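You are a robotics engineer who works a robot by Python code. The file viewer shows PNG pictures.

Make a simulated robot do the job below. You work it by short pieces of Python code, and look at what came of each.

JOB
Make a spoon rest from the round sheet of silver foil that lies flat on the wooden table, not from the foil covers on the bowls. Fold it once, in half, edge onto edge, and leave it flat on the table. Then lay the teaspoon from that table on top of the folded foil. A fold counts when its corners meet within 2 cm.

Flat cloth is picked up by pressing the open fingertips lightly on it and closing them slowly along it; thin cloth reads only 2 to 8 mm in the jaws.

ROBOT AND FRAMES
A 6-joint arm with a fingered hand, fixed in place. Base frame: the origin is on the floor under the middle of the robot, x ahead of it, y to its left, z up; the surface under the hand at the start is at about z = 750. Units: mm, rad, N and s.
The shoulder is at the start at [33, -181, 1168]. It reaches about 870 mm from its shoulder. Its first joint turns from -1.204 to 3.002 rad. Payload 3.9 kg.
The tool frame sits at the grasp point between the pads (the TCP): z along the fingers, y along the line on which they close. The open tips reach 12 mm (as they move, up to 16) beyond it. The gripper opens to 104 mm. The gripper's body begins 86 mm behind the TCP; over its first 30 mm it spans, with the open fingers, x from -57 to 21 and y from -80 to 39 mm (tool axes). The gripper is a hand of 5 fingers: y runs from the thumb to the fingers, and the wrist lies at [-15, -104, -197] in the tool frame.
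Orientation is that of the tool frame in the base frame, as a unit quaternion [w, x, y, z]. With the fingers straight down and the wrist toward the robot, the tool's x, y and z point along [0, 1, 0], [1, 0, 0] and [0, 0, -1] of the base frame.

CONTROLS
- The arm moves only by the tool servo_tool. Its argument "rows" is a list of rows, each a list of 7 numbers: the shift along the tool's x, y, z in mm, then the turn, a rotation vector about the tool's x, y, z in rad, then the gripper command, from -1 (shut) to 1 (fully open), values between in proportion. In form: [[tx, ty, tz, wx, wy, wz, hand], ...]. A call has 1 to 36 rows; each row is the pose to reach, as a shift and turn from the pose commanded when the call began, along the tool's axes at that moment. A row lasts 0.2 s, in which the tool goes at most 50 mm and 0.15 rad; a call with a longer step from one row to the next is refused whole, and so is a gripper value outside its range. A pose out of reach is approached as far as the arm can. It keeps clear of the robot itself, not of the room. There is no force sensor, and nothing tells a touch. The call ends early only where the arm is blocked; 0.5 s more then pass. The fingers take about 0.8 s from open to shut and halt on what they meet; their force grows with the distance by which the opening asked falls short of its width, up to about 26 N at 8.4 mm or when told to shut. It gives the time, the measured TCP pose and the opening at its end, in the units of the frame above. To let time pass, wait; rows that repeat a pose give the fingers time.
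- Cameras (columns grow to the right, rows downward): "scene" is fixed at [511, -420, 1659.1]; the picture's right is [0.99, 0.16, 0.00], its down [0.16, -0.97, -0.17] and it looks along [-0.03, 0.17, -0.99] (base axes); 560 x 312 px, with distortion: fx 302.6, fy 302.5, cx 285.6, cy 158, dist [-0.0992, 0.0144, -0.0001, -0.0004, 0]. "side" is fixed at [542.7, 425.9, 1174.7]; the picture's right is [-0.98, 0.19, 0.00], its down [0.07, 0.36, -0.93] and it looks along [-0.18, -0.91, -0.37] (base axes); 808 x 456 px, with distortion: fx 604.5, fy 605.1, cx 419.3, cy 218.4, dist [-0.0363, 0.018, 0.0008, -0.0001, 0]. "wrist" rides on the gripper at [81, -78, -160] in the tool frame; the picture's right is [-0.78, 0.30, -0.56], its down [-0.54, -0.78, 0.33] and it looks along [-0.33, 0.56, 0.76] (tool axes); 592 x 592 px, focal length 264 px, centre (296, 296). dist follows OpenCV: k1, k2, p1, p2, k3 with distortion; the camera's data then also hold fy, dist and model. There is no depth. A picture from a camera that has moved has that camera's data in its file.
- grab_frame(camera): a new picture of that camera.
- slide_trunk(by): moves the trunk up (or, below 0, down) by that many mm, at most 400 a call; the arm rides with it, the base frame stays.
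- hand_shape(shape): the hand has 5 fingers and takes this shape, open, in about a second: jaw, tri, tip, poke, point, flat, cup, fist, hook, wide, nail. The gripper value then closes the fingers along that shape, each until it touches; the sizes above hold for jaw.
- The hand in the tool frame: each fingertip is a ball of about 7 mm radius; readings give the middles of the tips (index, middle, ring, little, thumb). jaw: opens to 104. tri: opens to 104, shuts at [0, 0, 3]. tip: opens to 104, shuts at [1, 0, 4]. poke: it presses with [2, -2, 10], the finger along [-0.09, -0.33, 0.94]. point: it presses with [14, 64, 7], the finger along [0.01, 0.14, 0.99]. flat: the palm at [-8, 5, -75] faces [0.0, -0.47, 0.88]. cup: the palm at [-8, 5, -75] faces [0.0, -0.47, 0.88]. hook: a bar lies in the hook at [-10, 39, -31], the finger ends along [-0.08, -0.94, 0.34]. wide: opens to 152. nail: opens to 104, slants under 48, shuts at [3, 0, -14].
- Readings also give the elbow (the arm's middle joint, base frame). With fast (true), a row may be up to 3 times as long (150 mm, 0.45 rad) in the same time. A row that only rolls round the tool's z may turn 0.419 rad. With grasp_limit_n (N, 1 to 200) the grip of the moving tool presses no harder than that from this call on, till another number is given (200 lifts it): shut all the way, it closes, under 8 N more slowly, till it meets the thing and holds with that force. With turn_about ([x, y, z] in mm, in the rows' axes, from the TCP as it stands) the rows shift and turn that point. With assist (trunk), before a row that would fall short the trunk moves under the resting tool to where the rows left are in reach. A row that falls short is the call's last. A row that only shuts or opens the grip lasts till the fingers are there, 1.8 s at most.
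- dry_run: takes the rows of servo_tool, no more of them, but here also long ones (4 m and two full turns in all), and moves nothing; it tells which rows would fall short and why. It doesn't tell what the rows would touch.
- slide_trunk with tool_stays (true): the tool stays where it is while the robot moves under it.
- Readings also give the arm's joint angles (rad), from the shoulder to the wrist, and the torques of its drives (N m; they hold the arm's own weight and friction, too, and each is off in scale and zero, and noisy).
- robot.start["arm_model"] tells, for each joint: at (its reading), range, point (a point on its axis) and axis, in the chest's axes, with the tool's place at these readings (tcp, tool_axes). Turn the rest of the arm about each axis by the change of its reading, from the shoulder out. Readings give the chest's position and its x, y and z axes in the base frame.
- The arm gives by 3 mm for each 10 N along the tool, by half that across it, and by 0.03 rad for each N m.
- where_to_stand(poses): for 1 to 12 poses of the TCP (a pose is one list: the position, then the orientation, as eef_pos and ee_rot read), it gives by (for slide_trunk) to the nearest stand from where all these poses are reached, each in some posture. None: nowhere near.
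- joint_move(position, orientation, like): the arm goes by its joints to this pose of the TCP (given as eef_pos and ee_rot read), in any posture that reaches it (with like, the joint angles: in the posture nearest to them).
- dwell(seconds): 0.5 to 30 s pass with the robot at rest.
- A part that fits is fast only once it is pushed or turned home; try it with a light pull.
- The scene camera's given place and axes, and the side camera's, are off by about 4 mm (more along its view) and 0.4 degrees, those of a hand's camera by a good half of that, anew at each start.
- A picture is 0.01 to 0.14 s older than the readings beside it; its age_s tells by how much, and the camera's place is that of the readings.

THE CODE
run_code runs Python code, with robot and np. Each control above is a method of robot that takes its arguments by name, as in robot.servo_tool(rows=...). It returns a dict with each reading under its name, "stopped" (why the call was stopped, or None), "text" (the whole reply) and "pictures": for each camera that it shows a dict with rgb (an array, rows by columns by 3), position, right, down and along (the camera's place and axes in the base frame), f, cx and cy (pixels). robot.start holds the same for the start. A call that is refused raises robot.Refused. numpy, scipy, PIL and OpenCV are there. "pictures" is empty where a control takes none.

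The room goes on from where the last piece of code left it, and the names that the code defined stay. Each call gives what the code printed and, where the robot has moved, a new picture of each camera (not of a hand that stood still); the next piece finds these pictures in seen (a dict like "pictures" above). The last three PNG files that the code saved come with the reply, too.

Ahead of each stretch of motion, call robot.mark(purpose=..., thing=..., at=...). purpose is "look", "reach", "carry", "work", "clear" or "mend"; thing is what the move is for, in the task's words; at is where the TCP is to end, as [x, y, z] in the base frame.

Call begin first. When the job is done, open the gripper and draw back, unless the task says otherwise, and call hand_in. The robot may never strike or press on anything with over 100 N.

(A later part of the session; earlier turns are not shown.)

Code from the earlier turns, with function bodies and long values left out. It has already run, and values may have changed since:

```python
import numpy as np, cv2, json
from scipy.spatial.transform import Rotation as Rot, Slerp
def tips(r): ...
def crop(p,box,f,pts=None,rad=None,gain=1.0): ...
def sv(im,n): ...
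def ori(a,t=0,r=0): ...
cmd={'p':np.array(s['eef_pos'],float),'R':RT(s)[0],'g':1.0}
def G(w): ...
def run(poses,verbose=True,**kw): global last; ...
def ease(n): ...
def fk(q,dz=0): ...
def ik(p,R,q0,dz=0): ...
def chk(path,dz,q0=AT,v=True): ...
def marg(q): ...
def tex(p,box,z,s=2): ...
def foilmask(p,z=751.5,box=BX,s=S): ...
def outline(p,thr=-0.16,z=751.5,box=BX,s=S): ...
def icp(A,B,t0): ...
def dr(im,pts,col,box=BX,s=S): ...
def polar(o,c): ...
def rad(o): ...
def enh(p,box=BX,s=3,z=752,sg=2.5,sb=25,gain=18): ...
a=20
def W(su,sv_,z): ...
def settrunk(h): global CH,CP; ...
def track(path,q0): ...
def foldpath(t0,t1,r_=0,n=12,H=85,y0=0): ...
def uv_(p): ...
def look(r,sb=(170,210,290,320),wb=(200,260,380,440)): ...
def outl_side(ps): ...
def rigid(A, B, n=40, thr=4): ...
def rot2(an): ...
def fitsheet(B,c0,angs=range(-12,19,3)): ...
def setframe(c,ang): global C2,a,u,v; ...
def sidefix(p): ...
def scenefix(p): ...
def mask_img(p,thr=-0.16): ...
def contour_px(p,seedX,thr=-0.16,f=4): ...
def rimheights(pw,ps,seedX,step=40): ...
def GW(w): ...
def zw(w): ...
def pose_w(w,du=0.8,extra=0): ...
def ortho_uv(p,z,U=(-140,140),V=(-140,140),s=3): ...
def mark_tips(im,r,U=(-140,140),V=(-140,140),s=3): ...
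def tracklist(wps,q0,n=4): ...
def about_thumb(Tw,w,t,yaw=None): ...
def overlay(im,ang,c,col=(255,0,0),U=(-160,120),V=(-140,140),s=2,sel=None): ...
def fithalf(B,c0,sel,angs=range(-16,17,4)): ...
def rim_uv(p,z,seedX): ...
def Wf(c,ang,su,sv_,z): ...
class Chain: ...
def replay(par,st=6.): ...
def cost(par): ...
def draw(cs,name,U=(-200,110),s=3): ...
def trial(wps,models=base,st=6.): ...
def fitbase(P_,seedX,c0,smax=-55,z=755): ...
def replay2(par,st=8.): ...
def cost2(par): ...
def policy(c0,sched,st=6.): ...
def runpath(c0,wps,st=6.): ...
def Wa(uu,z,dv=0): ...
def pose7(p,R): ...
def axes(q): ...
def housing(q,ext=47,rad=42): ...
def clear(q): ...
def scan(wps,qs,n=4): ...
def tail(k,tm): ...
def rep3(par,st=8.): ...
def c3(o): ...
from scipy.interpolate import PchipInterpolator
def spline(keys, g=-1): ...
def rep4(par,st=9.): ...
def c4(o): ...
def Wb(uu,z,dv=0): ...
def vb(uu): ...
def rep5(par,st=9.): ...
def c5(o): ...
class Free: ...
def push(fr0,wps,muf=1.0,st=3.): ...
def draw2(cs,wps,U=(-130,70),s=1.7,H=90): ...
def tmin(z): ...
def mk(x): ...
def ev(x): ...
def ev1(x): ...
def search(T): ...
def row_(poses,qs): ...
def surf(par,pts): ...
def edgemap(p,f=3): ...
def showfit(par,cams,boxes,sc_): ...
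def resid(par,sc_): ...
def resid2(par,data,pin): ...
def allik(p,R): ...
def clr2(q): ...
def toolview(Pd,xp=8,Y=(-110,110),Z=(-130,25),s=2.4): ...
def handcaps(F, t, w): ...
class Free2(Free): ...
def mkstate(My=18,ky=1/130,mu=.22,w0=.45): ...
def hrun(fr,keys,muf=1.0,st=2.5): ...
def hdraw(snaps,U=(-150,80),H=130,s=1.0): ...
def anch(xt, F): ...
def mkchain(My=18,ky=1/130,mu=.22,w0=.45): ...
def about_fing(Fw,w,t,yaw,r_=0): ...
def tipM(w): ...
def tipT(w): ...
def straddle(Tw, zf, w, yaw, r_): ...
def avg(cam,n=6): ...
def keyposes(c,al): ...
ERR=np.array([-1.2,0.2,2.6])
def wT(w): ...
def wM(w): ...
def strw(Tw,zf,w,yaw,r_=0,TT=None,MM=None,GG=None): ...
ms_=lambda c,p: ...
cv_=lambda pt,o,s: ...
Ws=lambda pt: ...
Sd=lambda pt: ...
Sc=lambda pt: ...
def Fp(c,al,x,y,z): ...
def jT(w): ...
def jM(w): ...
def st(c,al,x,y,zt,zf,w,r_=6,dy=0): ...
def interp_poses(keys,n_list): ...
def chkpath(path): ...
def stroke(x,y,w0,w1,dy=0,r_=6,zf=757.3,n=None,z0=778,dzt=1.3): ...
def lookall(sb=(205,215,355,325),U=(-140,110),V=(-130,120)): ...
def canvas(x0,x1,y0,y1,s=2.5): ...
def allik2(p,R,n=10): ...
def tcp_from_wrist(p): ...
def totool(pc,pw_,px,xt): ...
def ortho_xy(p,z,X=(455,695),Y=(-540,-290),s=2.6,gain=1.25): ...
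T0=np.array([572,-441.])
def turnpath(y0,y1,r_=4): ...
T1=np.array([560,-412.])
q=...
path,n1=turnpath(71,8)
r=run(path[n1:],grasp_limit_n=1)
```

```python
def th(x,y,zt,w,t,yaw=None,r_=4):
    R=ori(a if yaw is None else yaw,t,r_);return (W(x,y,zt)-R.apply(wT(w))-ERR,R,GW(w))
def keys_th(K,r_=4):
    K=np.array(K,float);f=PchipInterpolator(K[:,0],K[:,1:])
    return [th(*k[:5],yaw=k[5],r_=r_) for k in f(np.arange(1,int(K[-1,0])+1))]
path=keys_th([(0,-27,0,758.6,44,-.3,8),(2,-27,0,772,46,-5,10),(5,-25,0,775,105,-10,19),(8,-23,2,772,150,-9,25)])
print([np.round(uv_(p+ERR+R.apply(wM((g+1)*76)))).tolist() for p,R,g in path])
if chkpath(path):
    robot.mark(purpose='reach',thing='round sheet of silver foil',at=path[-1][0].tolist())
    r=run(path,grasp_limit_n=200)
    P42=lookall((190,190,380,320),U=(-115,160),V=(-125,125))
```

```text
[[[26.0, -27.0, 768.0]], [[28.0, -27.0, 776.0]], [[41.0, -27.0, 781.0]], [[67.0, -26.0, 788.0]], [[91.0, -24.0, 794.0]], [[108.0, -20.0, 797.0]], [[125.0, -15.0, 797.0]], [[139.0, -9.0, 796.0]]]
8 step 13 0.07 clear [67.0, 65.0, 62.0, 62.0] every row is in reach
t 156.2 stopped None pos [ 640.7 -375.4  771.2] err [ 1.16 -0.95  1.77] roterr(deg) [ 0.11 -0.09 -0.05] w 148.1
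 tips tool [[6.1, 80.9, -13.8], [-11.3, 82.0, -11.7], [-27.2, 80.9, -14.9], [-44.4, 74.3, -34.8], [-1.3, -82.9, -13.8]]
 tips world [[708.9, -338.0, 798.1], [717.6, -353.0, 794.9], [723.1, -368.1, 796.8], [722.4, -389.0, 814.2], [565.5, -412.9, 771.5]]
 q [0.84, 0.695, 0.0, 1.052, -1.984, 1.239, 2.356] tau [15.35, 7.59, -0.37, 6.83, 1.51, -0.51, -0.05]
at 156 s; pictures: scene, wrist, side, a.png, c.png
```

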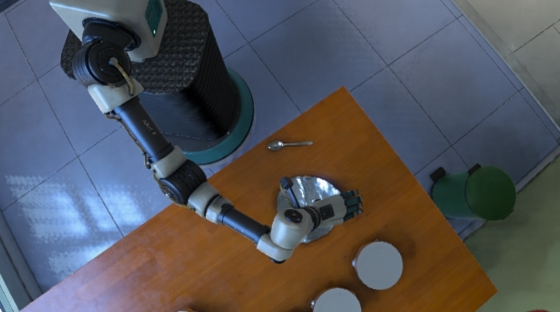

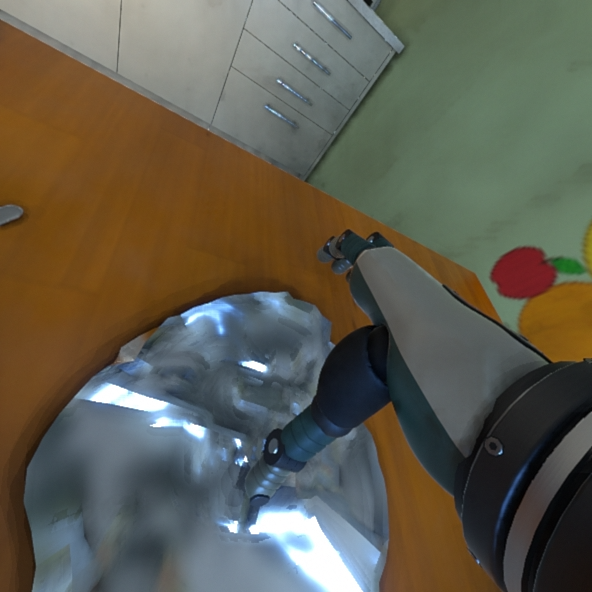

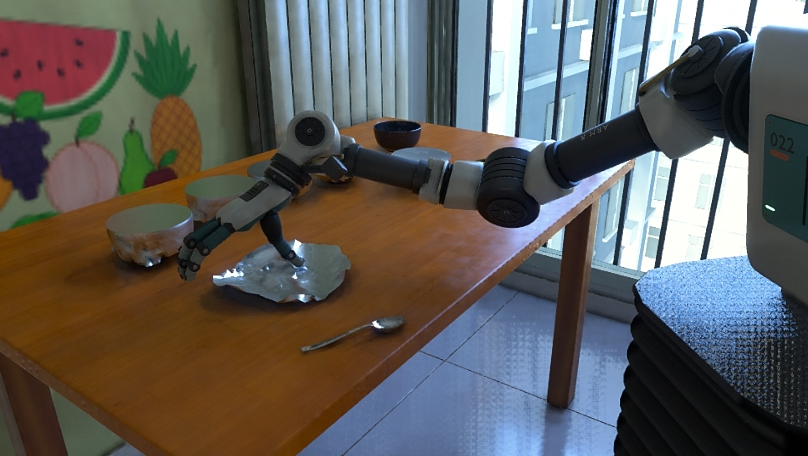

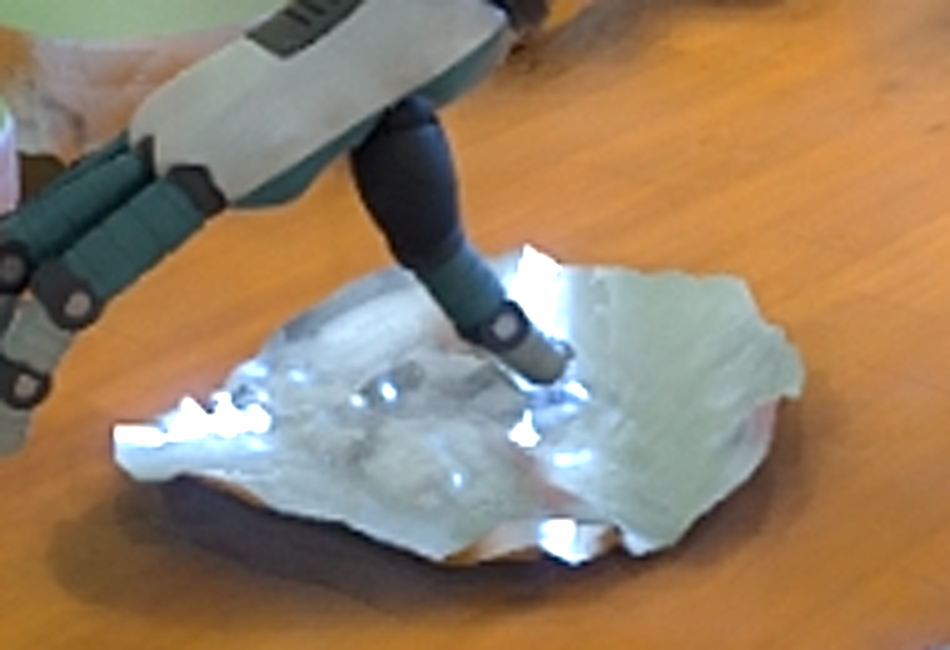

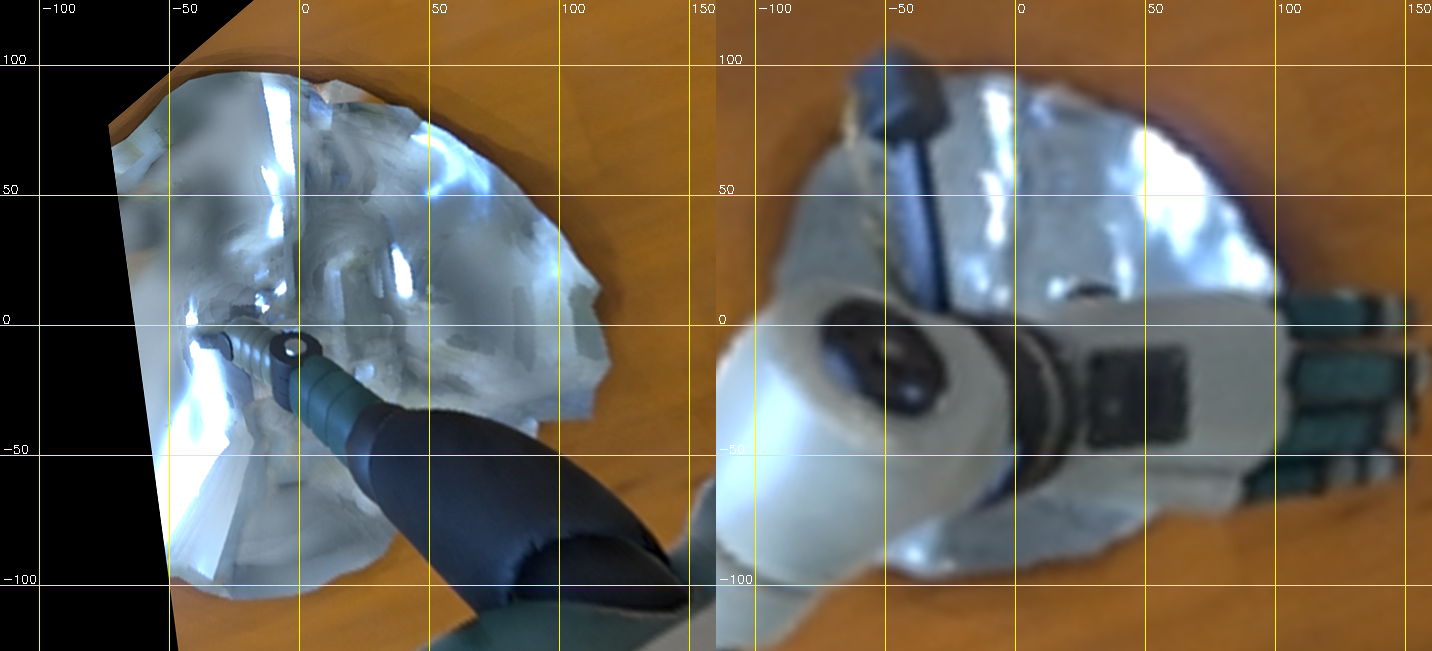

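```python
def tlev(w,zt,zf,r_=4):
    ts=np.linspace(-30,30,61);dz=[(ori(a,t,r_).apply(wM(w)-wT(w)))[2] for t in ts]
    return float(np.interp(-(zf-zt),-np.array(dz),ts))
t0_=tlev(140,758.6,760)
path=[th(-25,2,767,150,-5),th(-27,2,761,146,-1.5),th(-27,2,758.6,142,t0_),th(-27,2,758.6,137,t0_),th(-27,2,758.6,132,t0_)]
print(t0_,[np.round(uv_(p+ERR+R.apply(wM((g+1)*76)))).tolist() for p,R,g in path])
robot.mark(purpose='reach',thing='round sheet of silver foil',at=path[-1][0].tolist())
r=run(path,grasp_limit_n=1)
print(uv_(tips(r)))
def look2(sb=(175,170,365,320)):
    Pn={c:avg(c,3) for c in ('side','wrist','scene')}
    sv(crop(Pn['side'],sb,6,None,7,1.7),'a')
    sv(crop(Pn['wrist'],(20,170,420,570),2.5,None,7,1.3),'b');return Pn
P43=look2()
```

```text
-1.1130414107371607 [[[139.0, -9.0, 780.0]], [[133.0, -9.0, 764.0]], [[129.0, -9.0, 760.0]], [[124.0, -9.0, 760.0]], [[119.0, -9.0, 760.0]]]
t 157.7 stopped None pos [ 626.3 -381.7  753.7] err [-0.88 -0.96  2.43] roterr(deg) [-0.08  0.3  -0.18] w 133.9
 tips tool [[6.0, 71.6, -5.9], [-11.3, 72.8, -4.4], [-26.6, 71.2, -8.7], [-43.2, 65.9, -25.7], [0.0, -75.5, -6.7]]
 tips world [[688.9, -346.6, 761.0], [697.2, -361.7, 758.3], [702.2, -376.5, 761.5], [704.7, -394.9, 777.2], [557.9, -413.9, 759.3]]
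 q [0.873, 0.675, 0.0, 1.025, -2.117, 1.347, 2.388] tau [15.94, 7.61, -0.4, 6.34, 1.54, -0.51, -0.14]
[[117.53   6.28 761.02]
 [118.71 -10.87 758.32]
 [117.02 -26.43 761.5 ]
 [111.44 -44.17 777.21]
 [-29.58   0.71 759.32]]
at 158 s; pictures: scene, wrist, side, a.png, b.png
```

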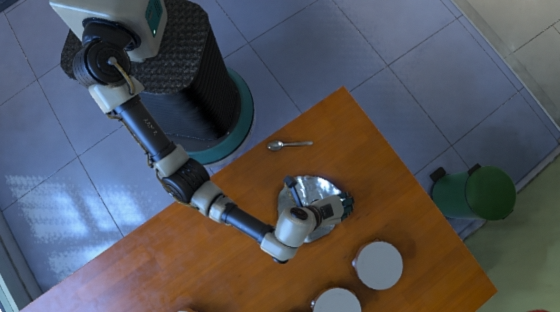

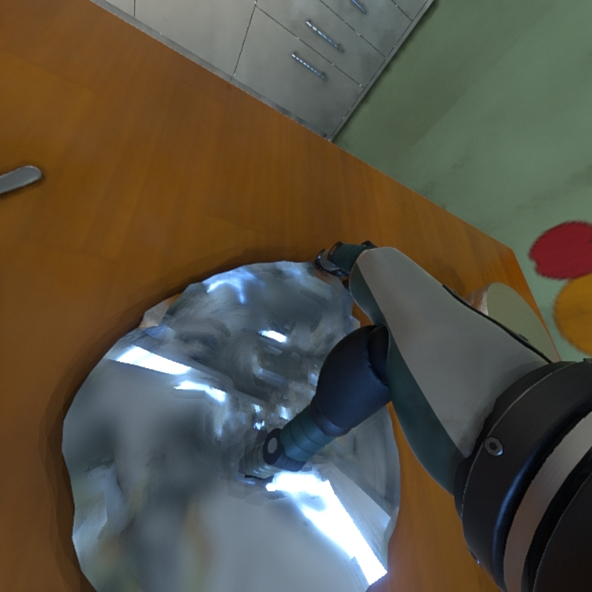

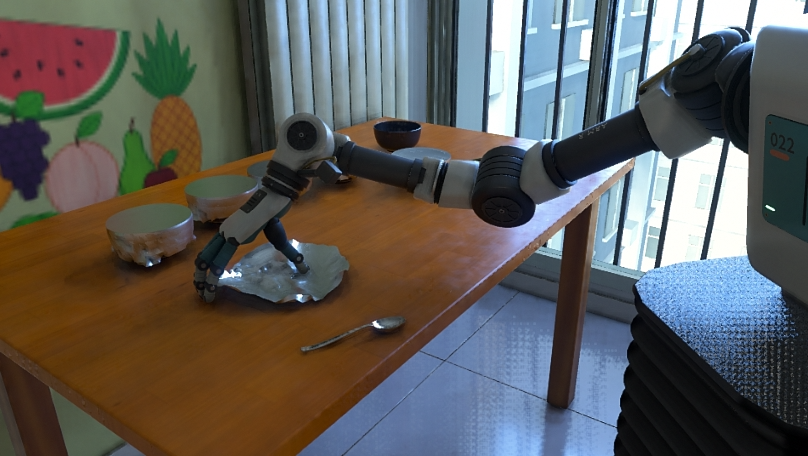

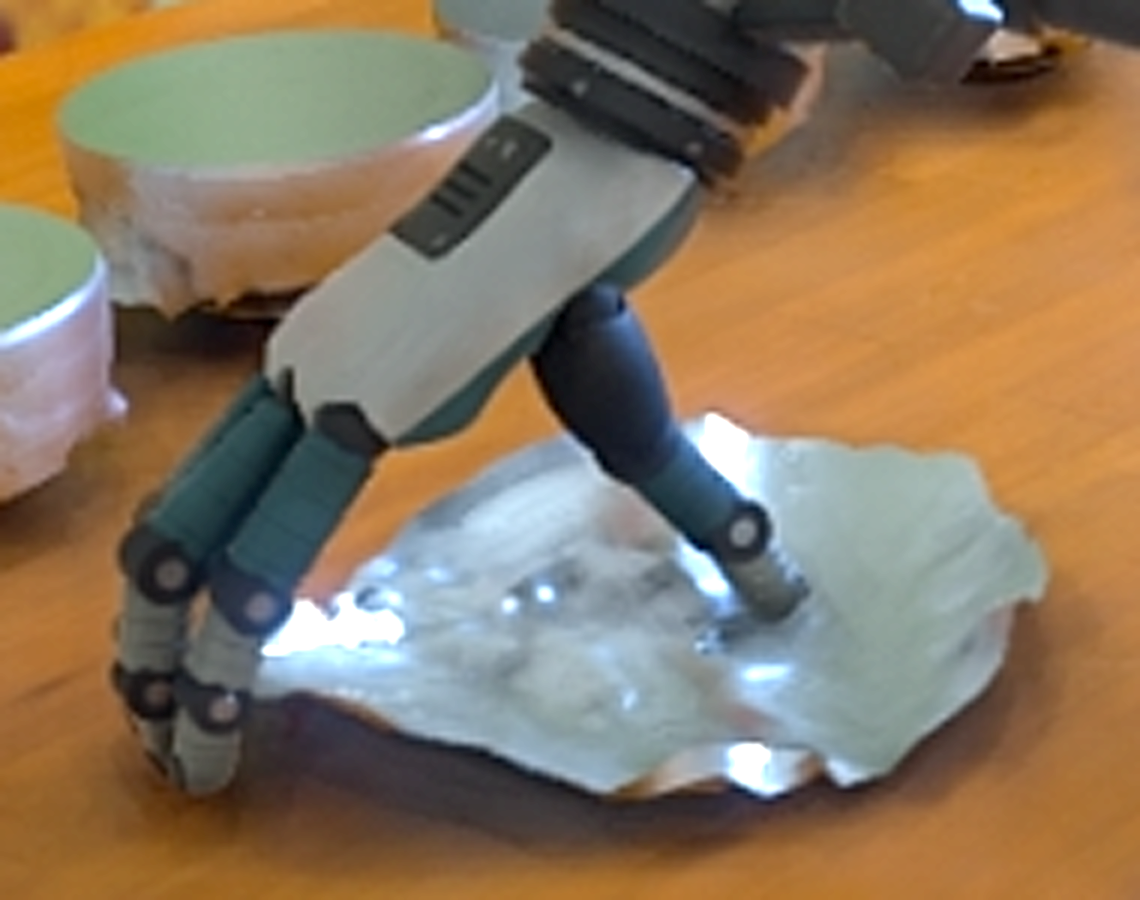

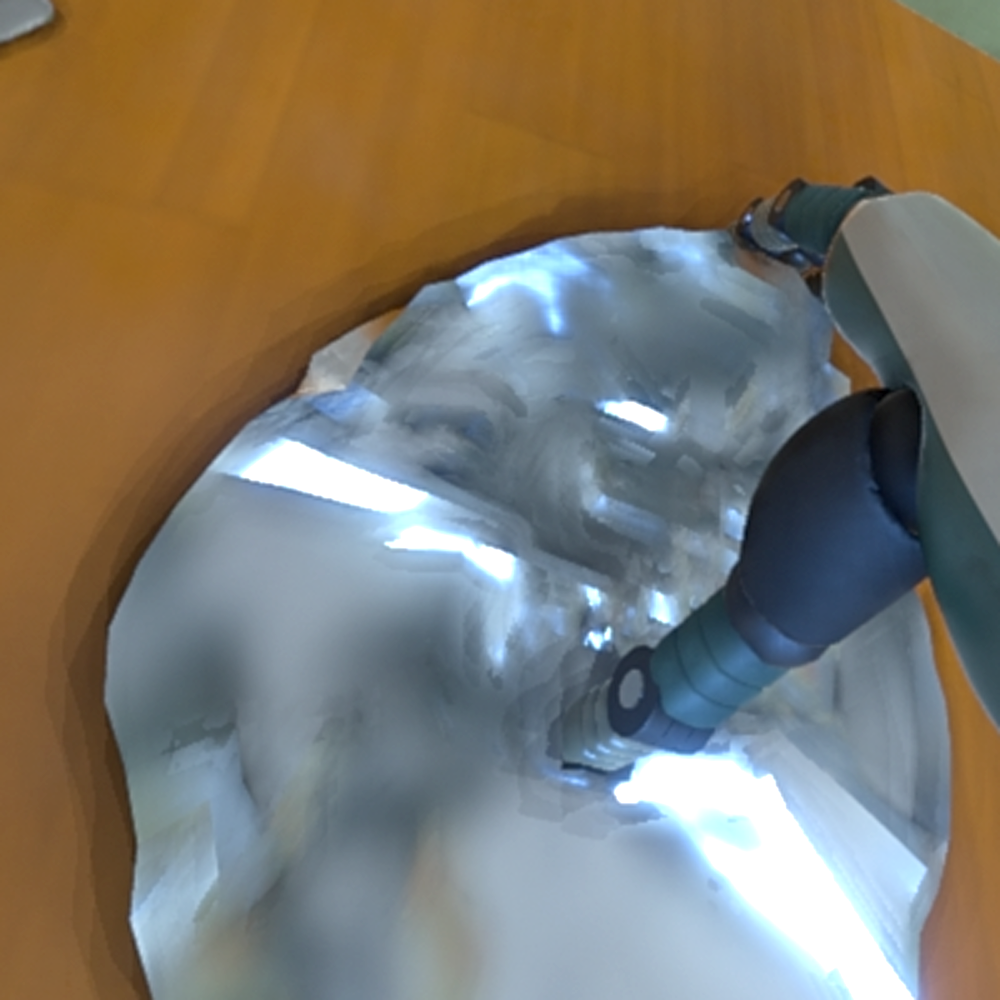

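```python
path=[th(-27,2,758.4,w,t) for t,w in [(-2.5,128),(-6,128),(-11,128),(-16,124),(-21,124)]]
robot.mark(purpose='work',thing='round sheet of silver foil',at=path[-1][0].tolist())
r=run(path,grasp_limit_n=1)
print(uv_(tips(r)))
P44=look2()
```

```text
t 159.7 stopped None pos [ 618.9 -385.9  779.3] err [-1.65 -1.87  2.05] roterr(deg) [ 0.03  0.27 -0.11] w 124.3
 tips tool [[5.9, 68.9, -4.3], [-10.7, 69.6, -2.6], [-27.3, 66.9, -4.1], [-41.9, 60.7, -21.8], [-0.2, -70.2, -3.8]]
 tips world [[673.5, -354.5, 808.1], [681.9, -368.7, 805.7], [686.5, -384.9, 805.0], [682.6, -404.2, 818.3], [558.3, -414.5, 757.9]]
 q [0.63, 0.798, 0.0, 1.168, -1.644, 1.023, 2.25] tau [12.65, 8.64, -0.36, 5.19, 1.34, -0.45, -0.06]
[[100.3    5.66 808.14]
 [101.93 -10.78 805.68]
 [ 99.25 -27.44 805.  ]
 [ 87.52 -43.25 818.32]
 [-29.45  -0.01 757.94]]
at 160 s; pictures: scene, wrist, side, a.png, b.png
```

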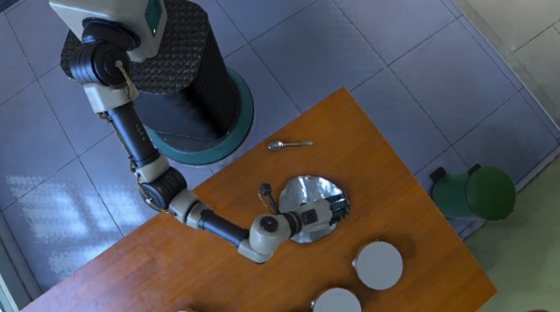

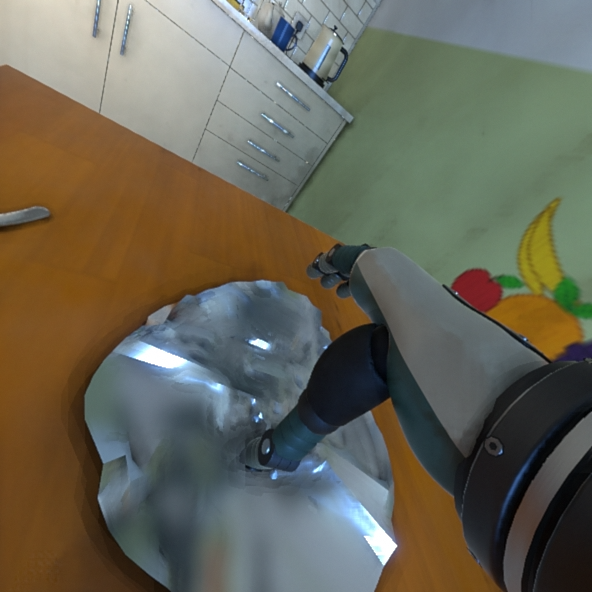

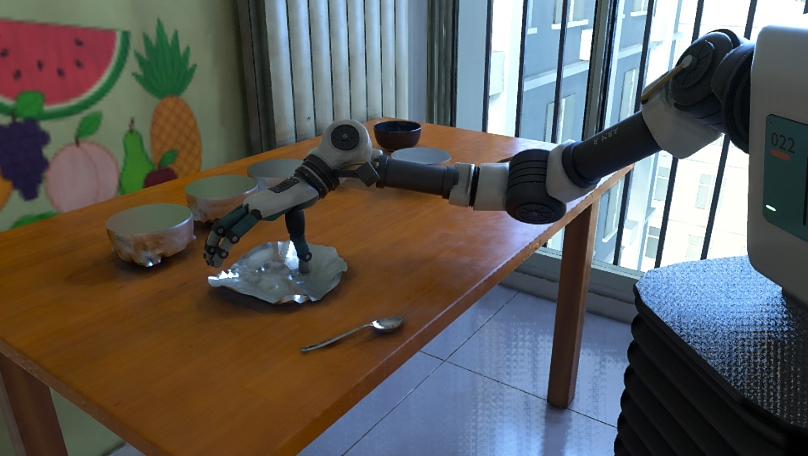

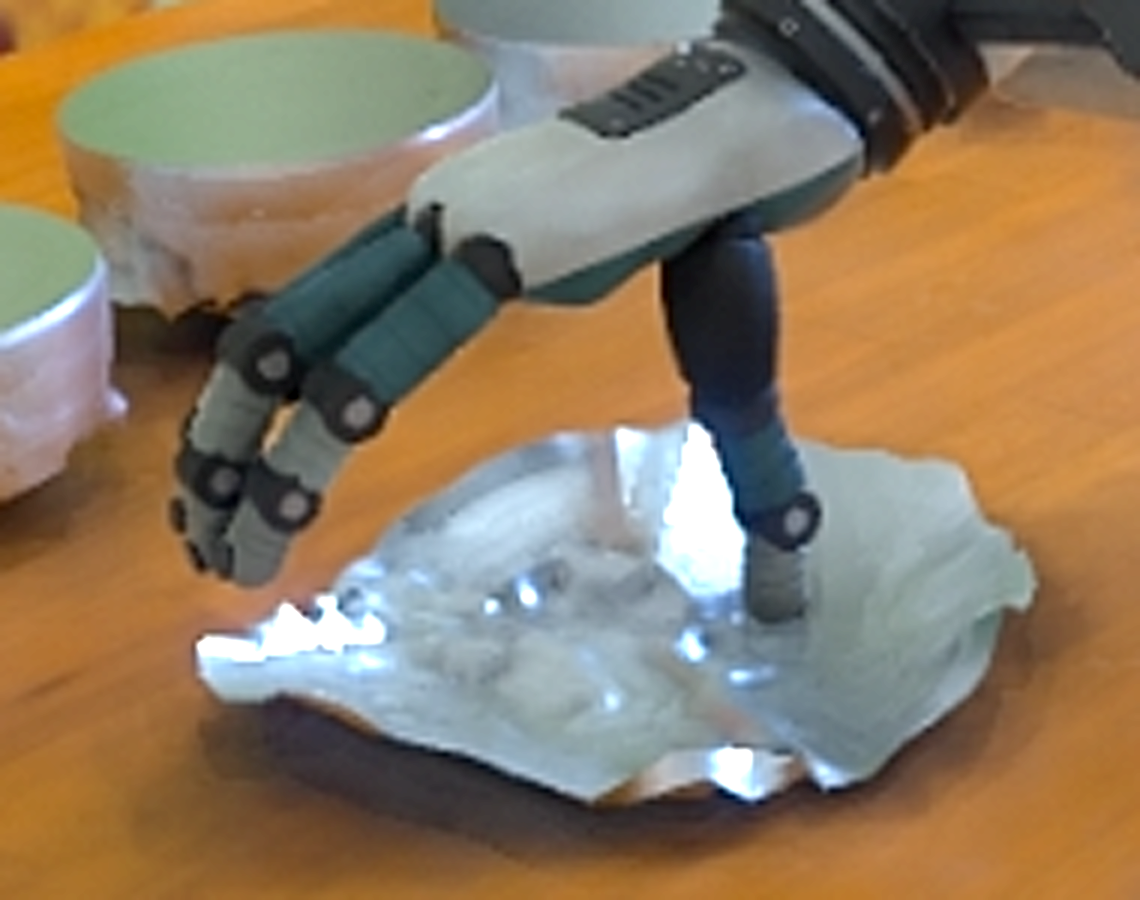

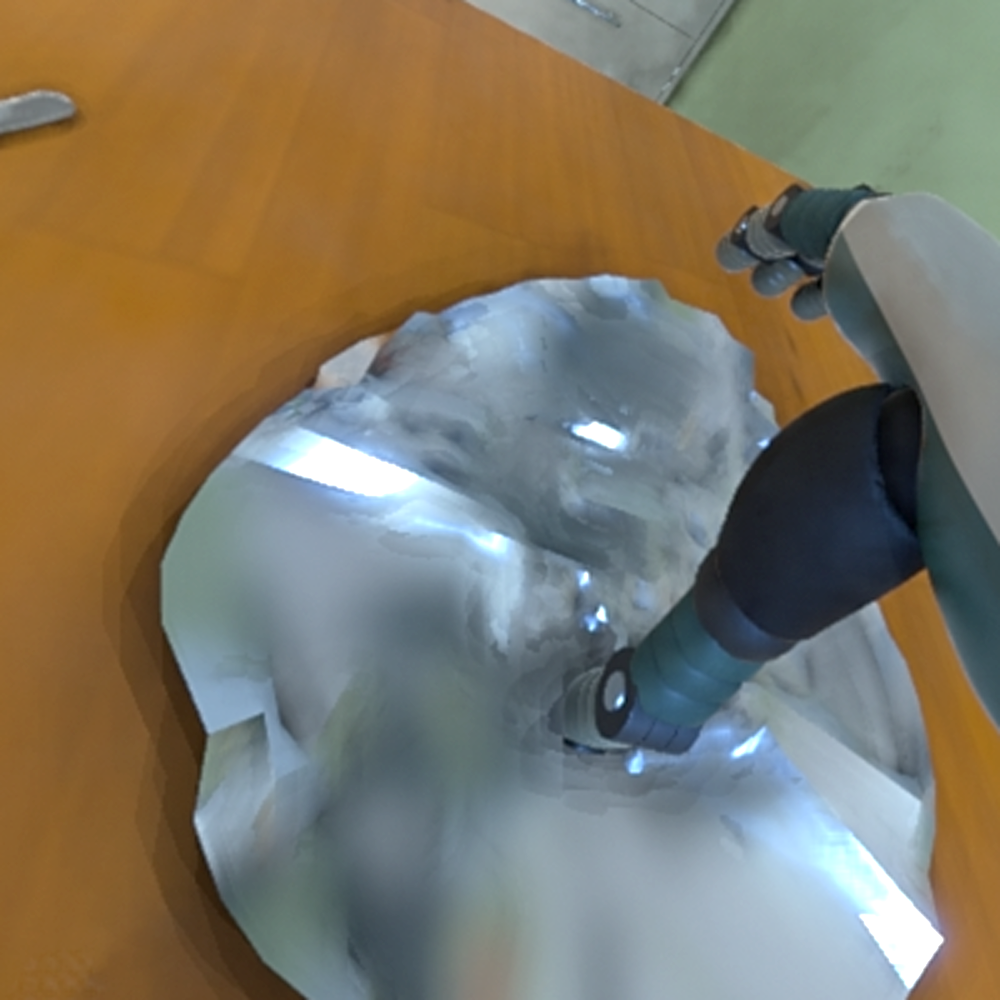

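```python
path=[th(-22,2,767,124,-17),th(-10,2,769,124,-10),th(-3,2,765,124,-4),th(-2,2,759,124,-1.3),th(-2,2,758.8,118,-1.3),th(-2,2,758.8,112,-1.3),th(-2,2,758.8,106,-1.3)]
print([np.round(uv_(p+ERR+R.apply(wM((g+1)*76)))).tolist() for p,R,g in path])
robot.mark(purpose='mend',thing='round sheet of silver foil',at=path[-1][0].tolist())
r=run(path,grasp_limit_n=1)
print(uv_(tips(r)))
P45=look2()
```

```text
[[[111.0, -9.0, 806.0]], [[126.0, -9.0, 791.0]], [[135.0, -9.0, 773.0]], [[136.0, -9.0, 761.0]], [[130.0, -9.0, 760.0]], [[124.0, -9.0, 760.0]], [[118.0, -9.0, 760.0]]]
t 161.7 stopped None pos [ 637.4 -376.5  760.3] err [-0.81 -0.3   1.09] roterr(deg) [ 0.04 -0.07 -0.04] w 107.2
 tips tool [[6.6, 61.1, 2.1], [-11.1, 60.5, 2.9], [-27.2, 60.3, -0.5], [-43.7, 57.8, -19.6], [0.5, -60.8, 1.4]]
 tips world [[690.0, -344.6, 760.1], [696.9, -360.8, 758.1], [703.5, -375.7, 760.4], [708.4, -393.1, 778.2], [582.1, -401.6, 757.5]]
 q [0.916, 0.654, 0.0, 0.993, -2.142, 1.353, 2.381] tau [16.04, 7.16, -0.41, 6.46, 1.53, -0.52, -0.13]
[[119.39   7.65 760.14]
 [118.83  -9.95 758.1 ]
 [118.56 -26.25 760.36]
 [115.62 -44.04 778.19]
 [ -2.48   1.61 757.47]]
at 162 s; pictures: scene, wrist, side, a.png, b.png
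```

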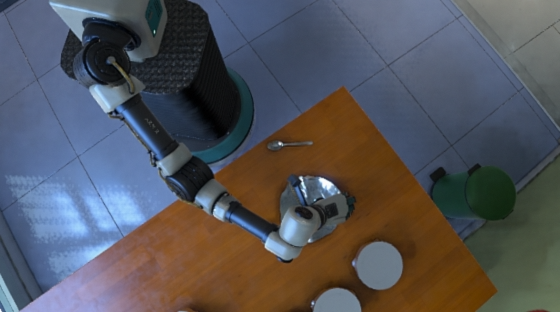

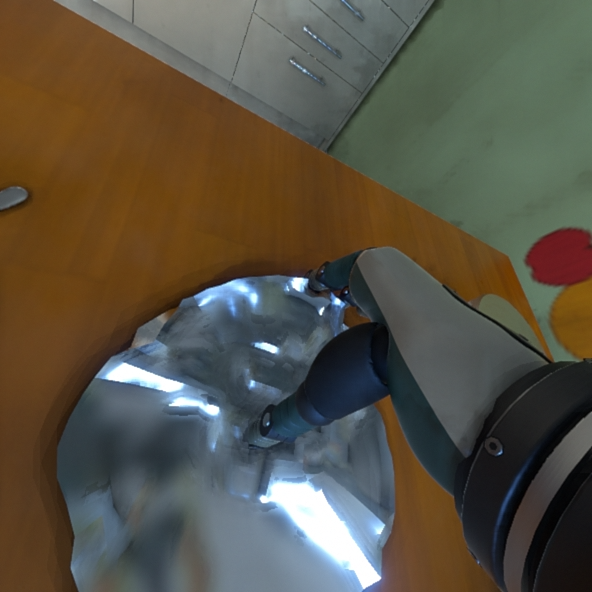

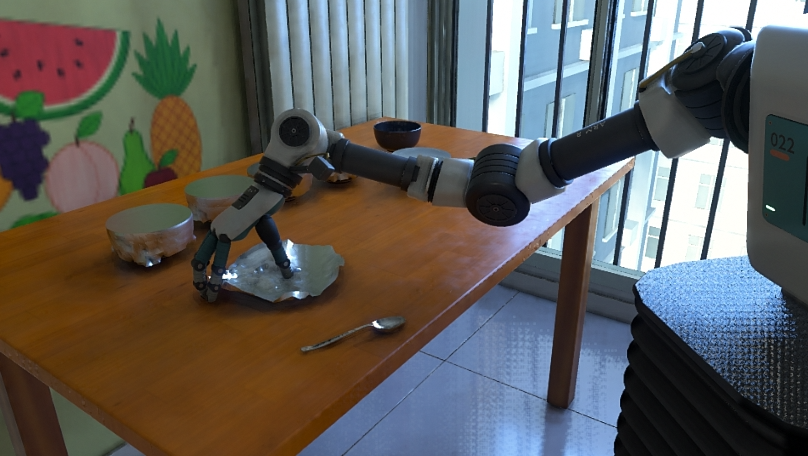

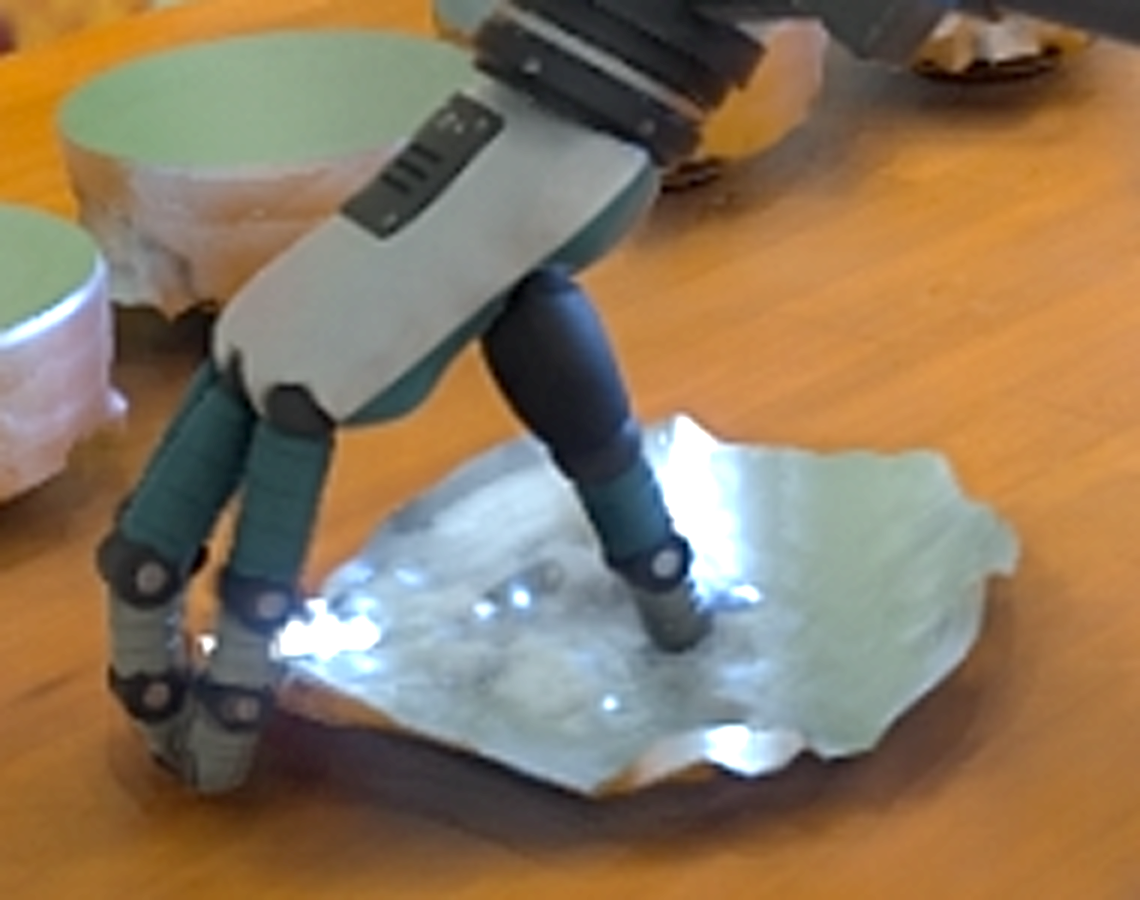

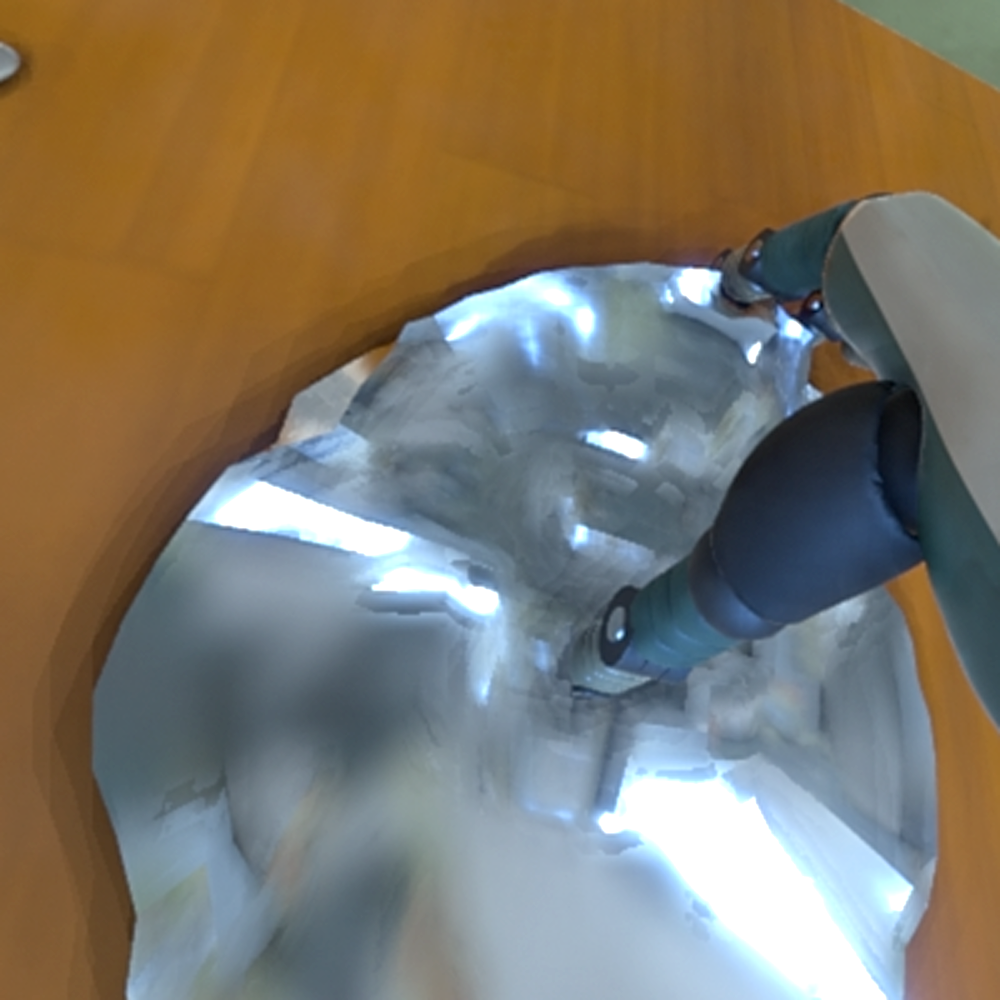

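```python
def sheet(ks_,name,box=(150,90,410,330),f=1.4):
    ims=[]
    for k in ks_:
        Pk=globals().get(f'P{k}')
        if isinstance(Pk,dict) and 'side' in Pk:
            im=crop(Pk['side'],box,f,None,7,1.6).copy();cv2.putText(im,f'P{k}',(5,20),0,.7,(255,255,0),2);ims.append(im)
    while len(ims)%4: ims.append(np.zeros_like(ims[0]))
    sv(np.vstack([np.hstack(ims[i:i+4]) for i in range(0,len(ims),4)]),name)
sheet(range(0,12),'a');sheet(range(12,24),'b');sheet(range(24,36),'c')
```

```text
at 162 s; pictures: a.png, b.png, c.png
```

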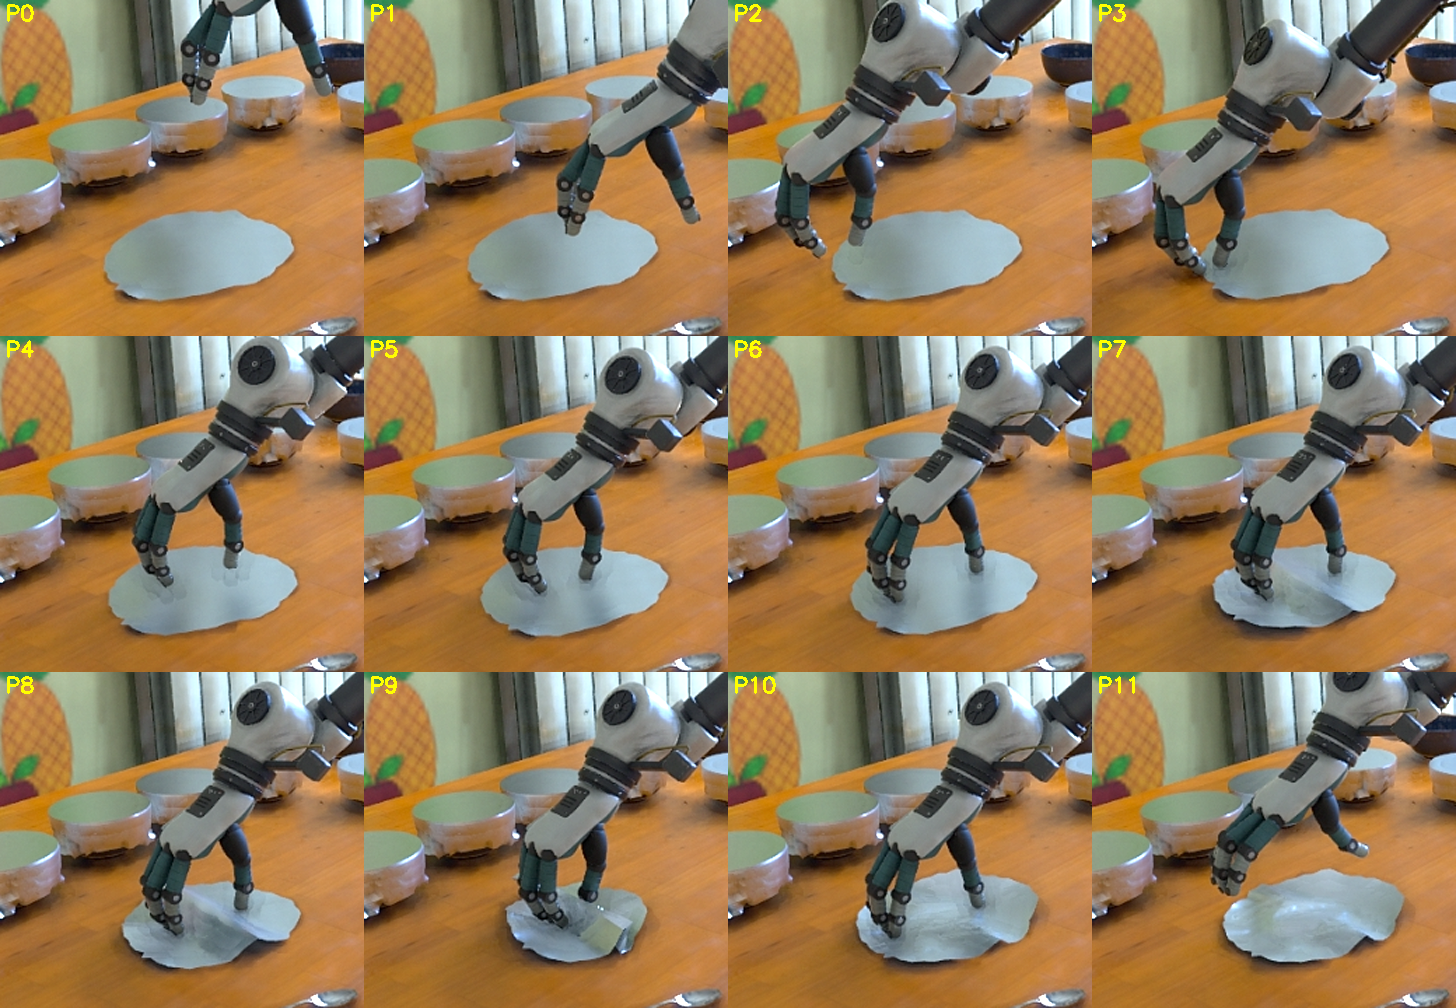

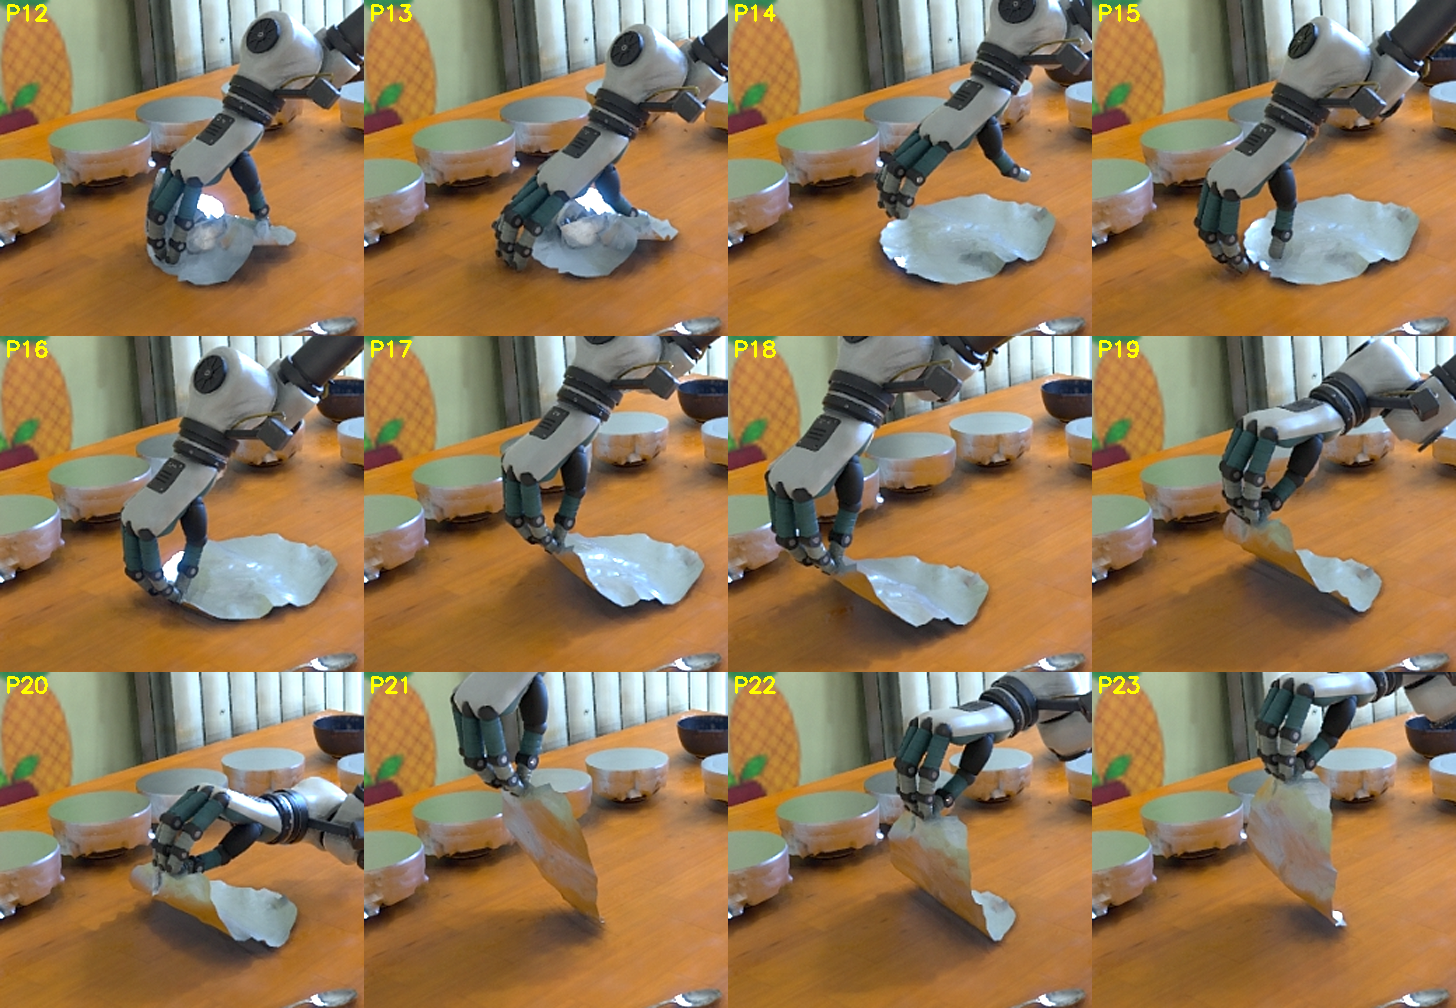

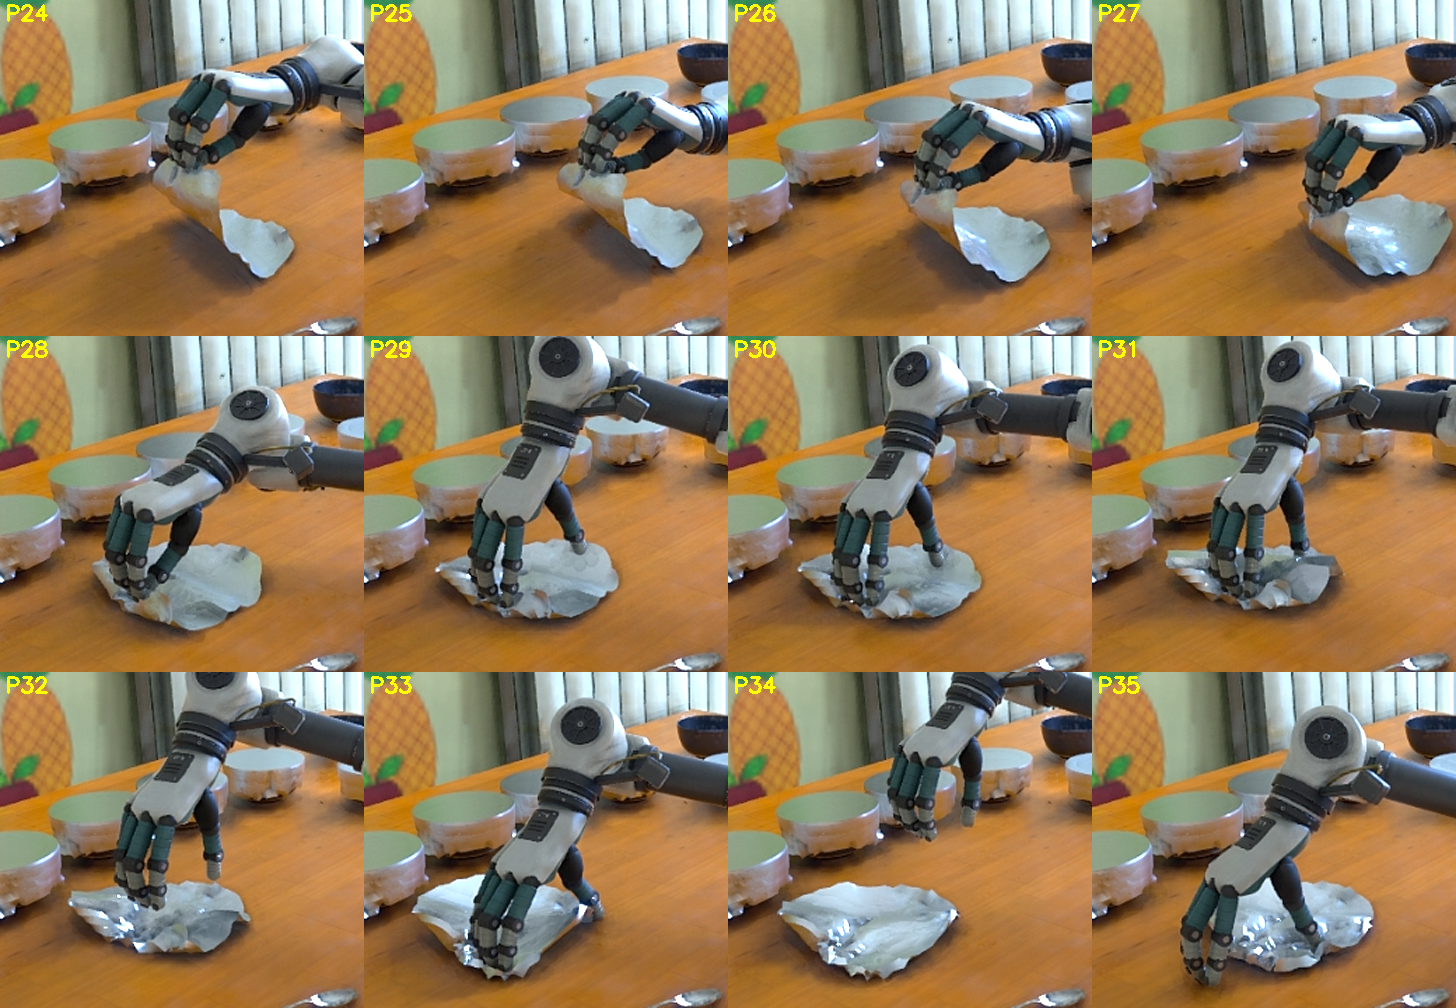

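```python
def big(ks_,name):
    top=[];bot=[]
    for k in ks_:
        Pk=globals()[f'P{k}']
        im=crop(Pk['side'],(215,195,375,315),3,None,7,1.6).copy();cv2.putText(im,f'P{k}',(5,20),0,.7,(255,255,0),2);top.append(im)
        bot.append(crop(Pk['wrist'],(60,170,460,570),1.2,None,7,1.3))
    sv(np.vstack([np.hstack(top),np.hstack(bot)]),name)
big([7,8,9],'a');big([11,12,13],'b');big([27,28,32],'c')
```

```text
at 162 s; pictures: a.png, b.png, c.png
```

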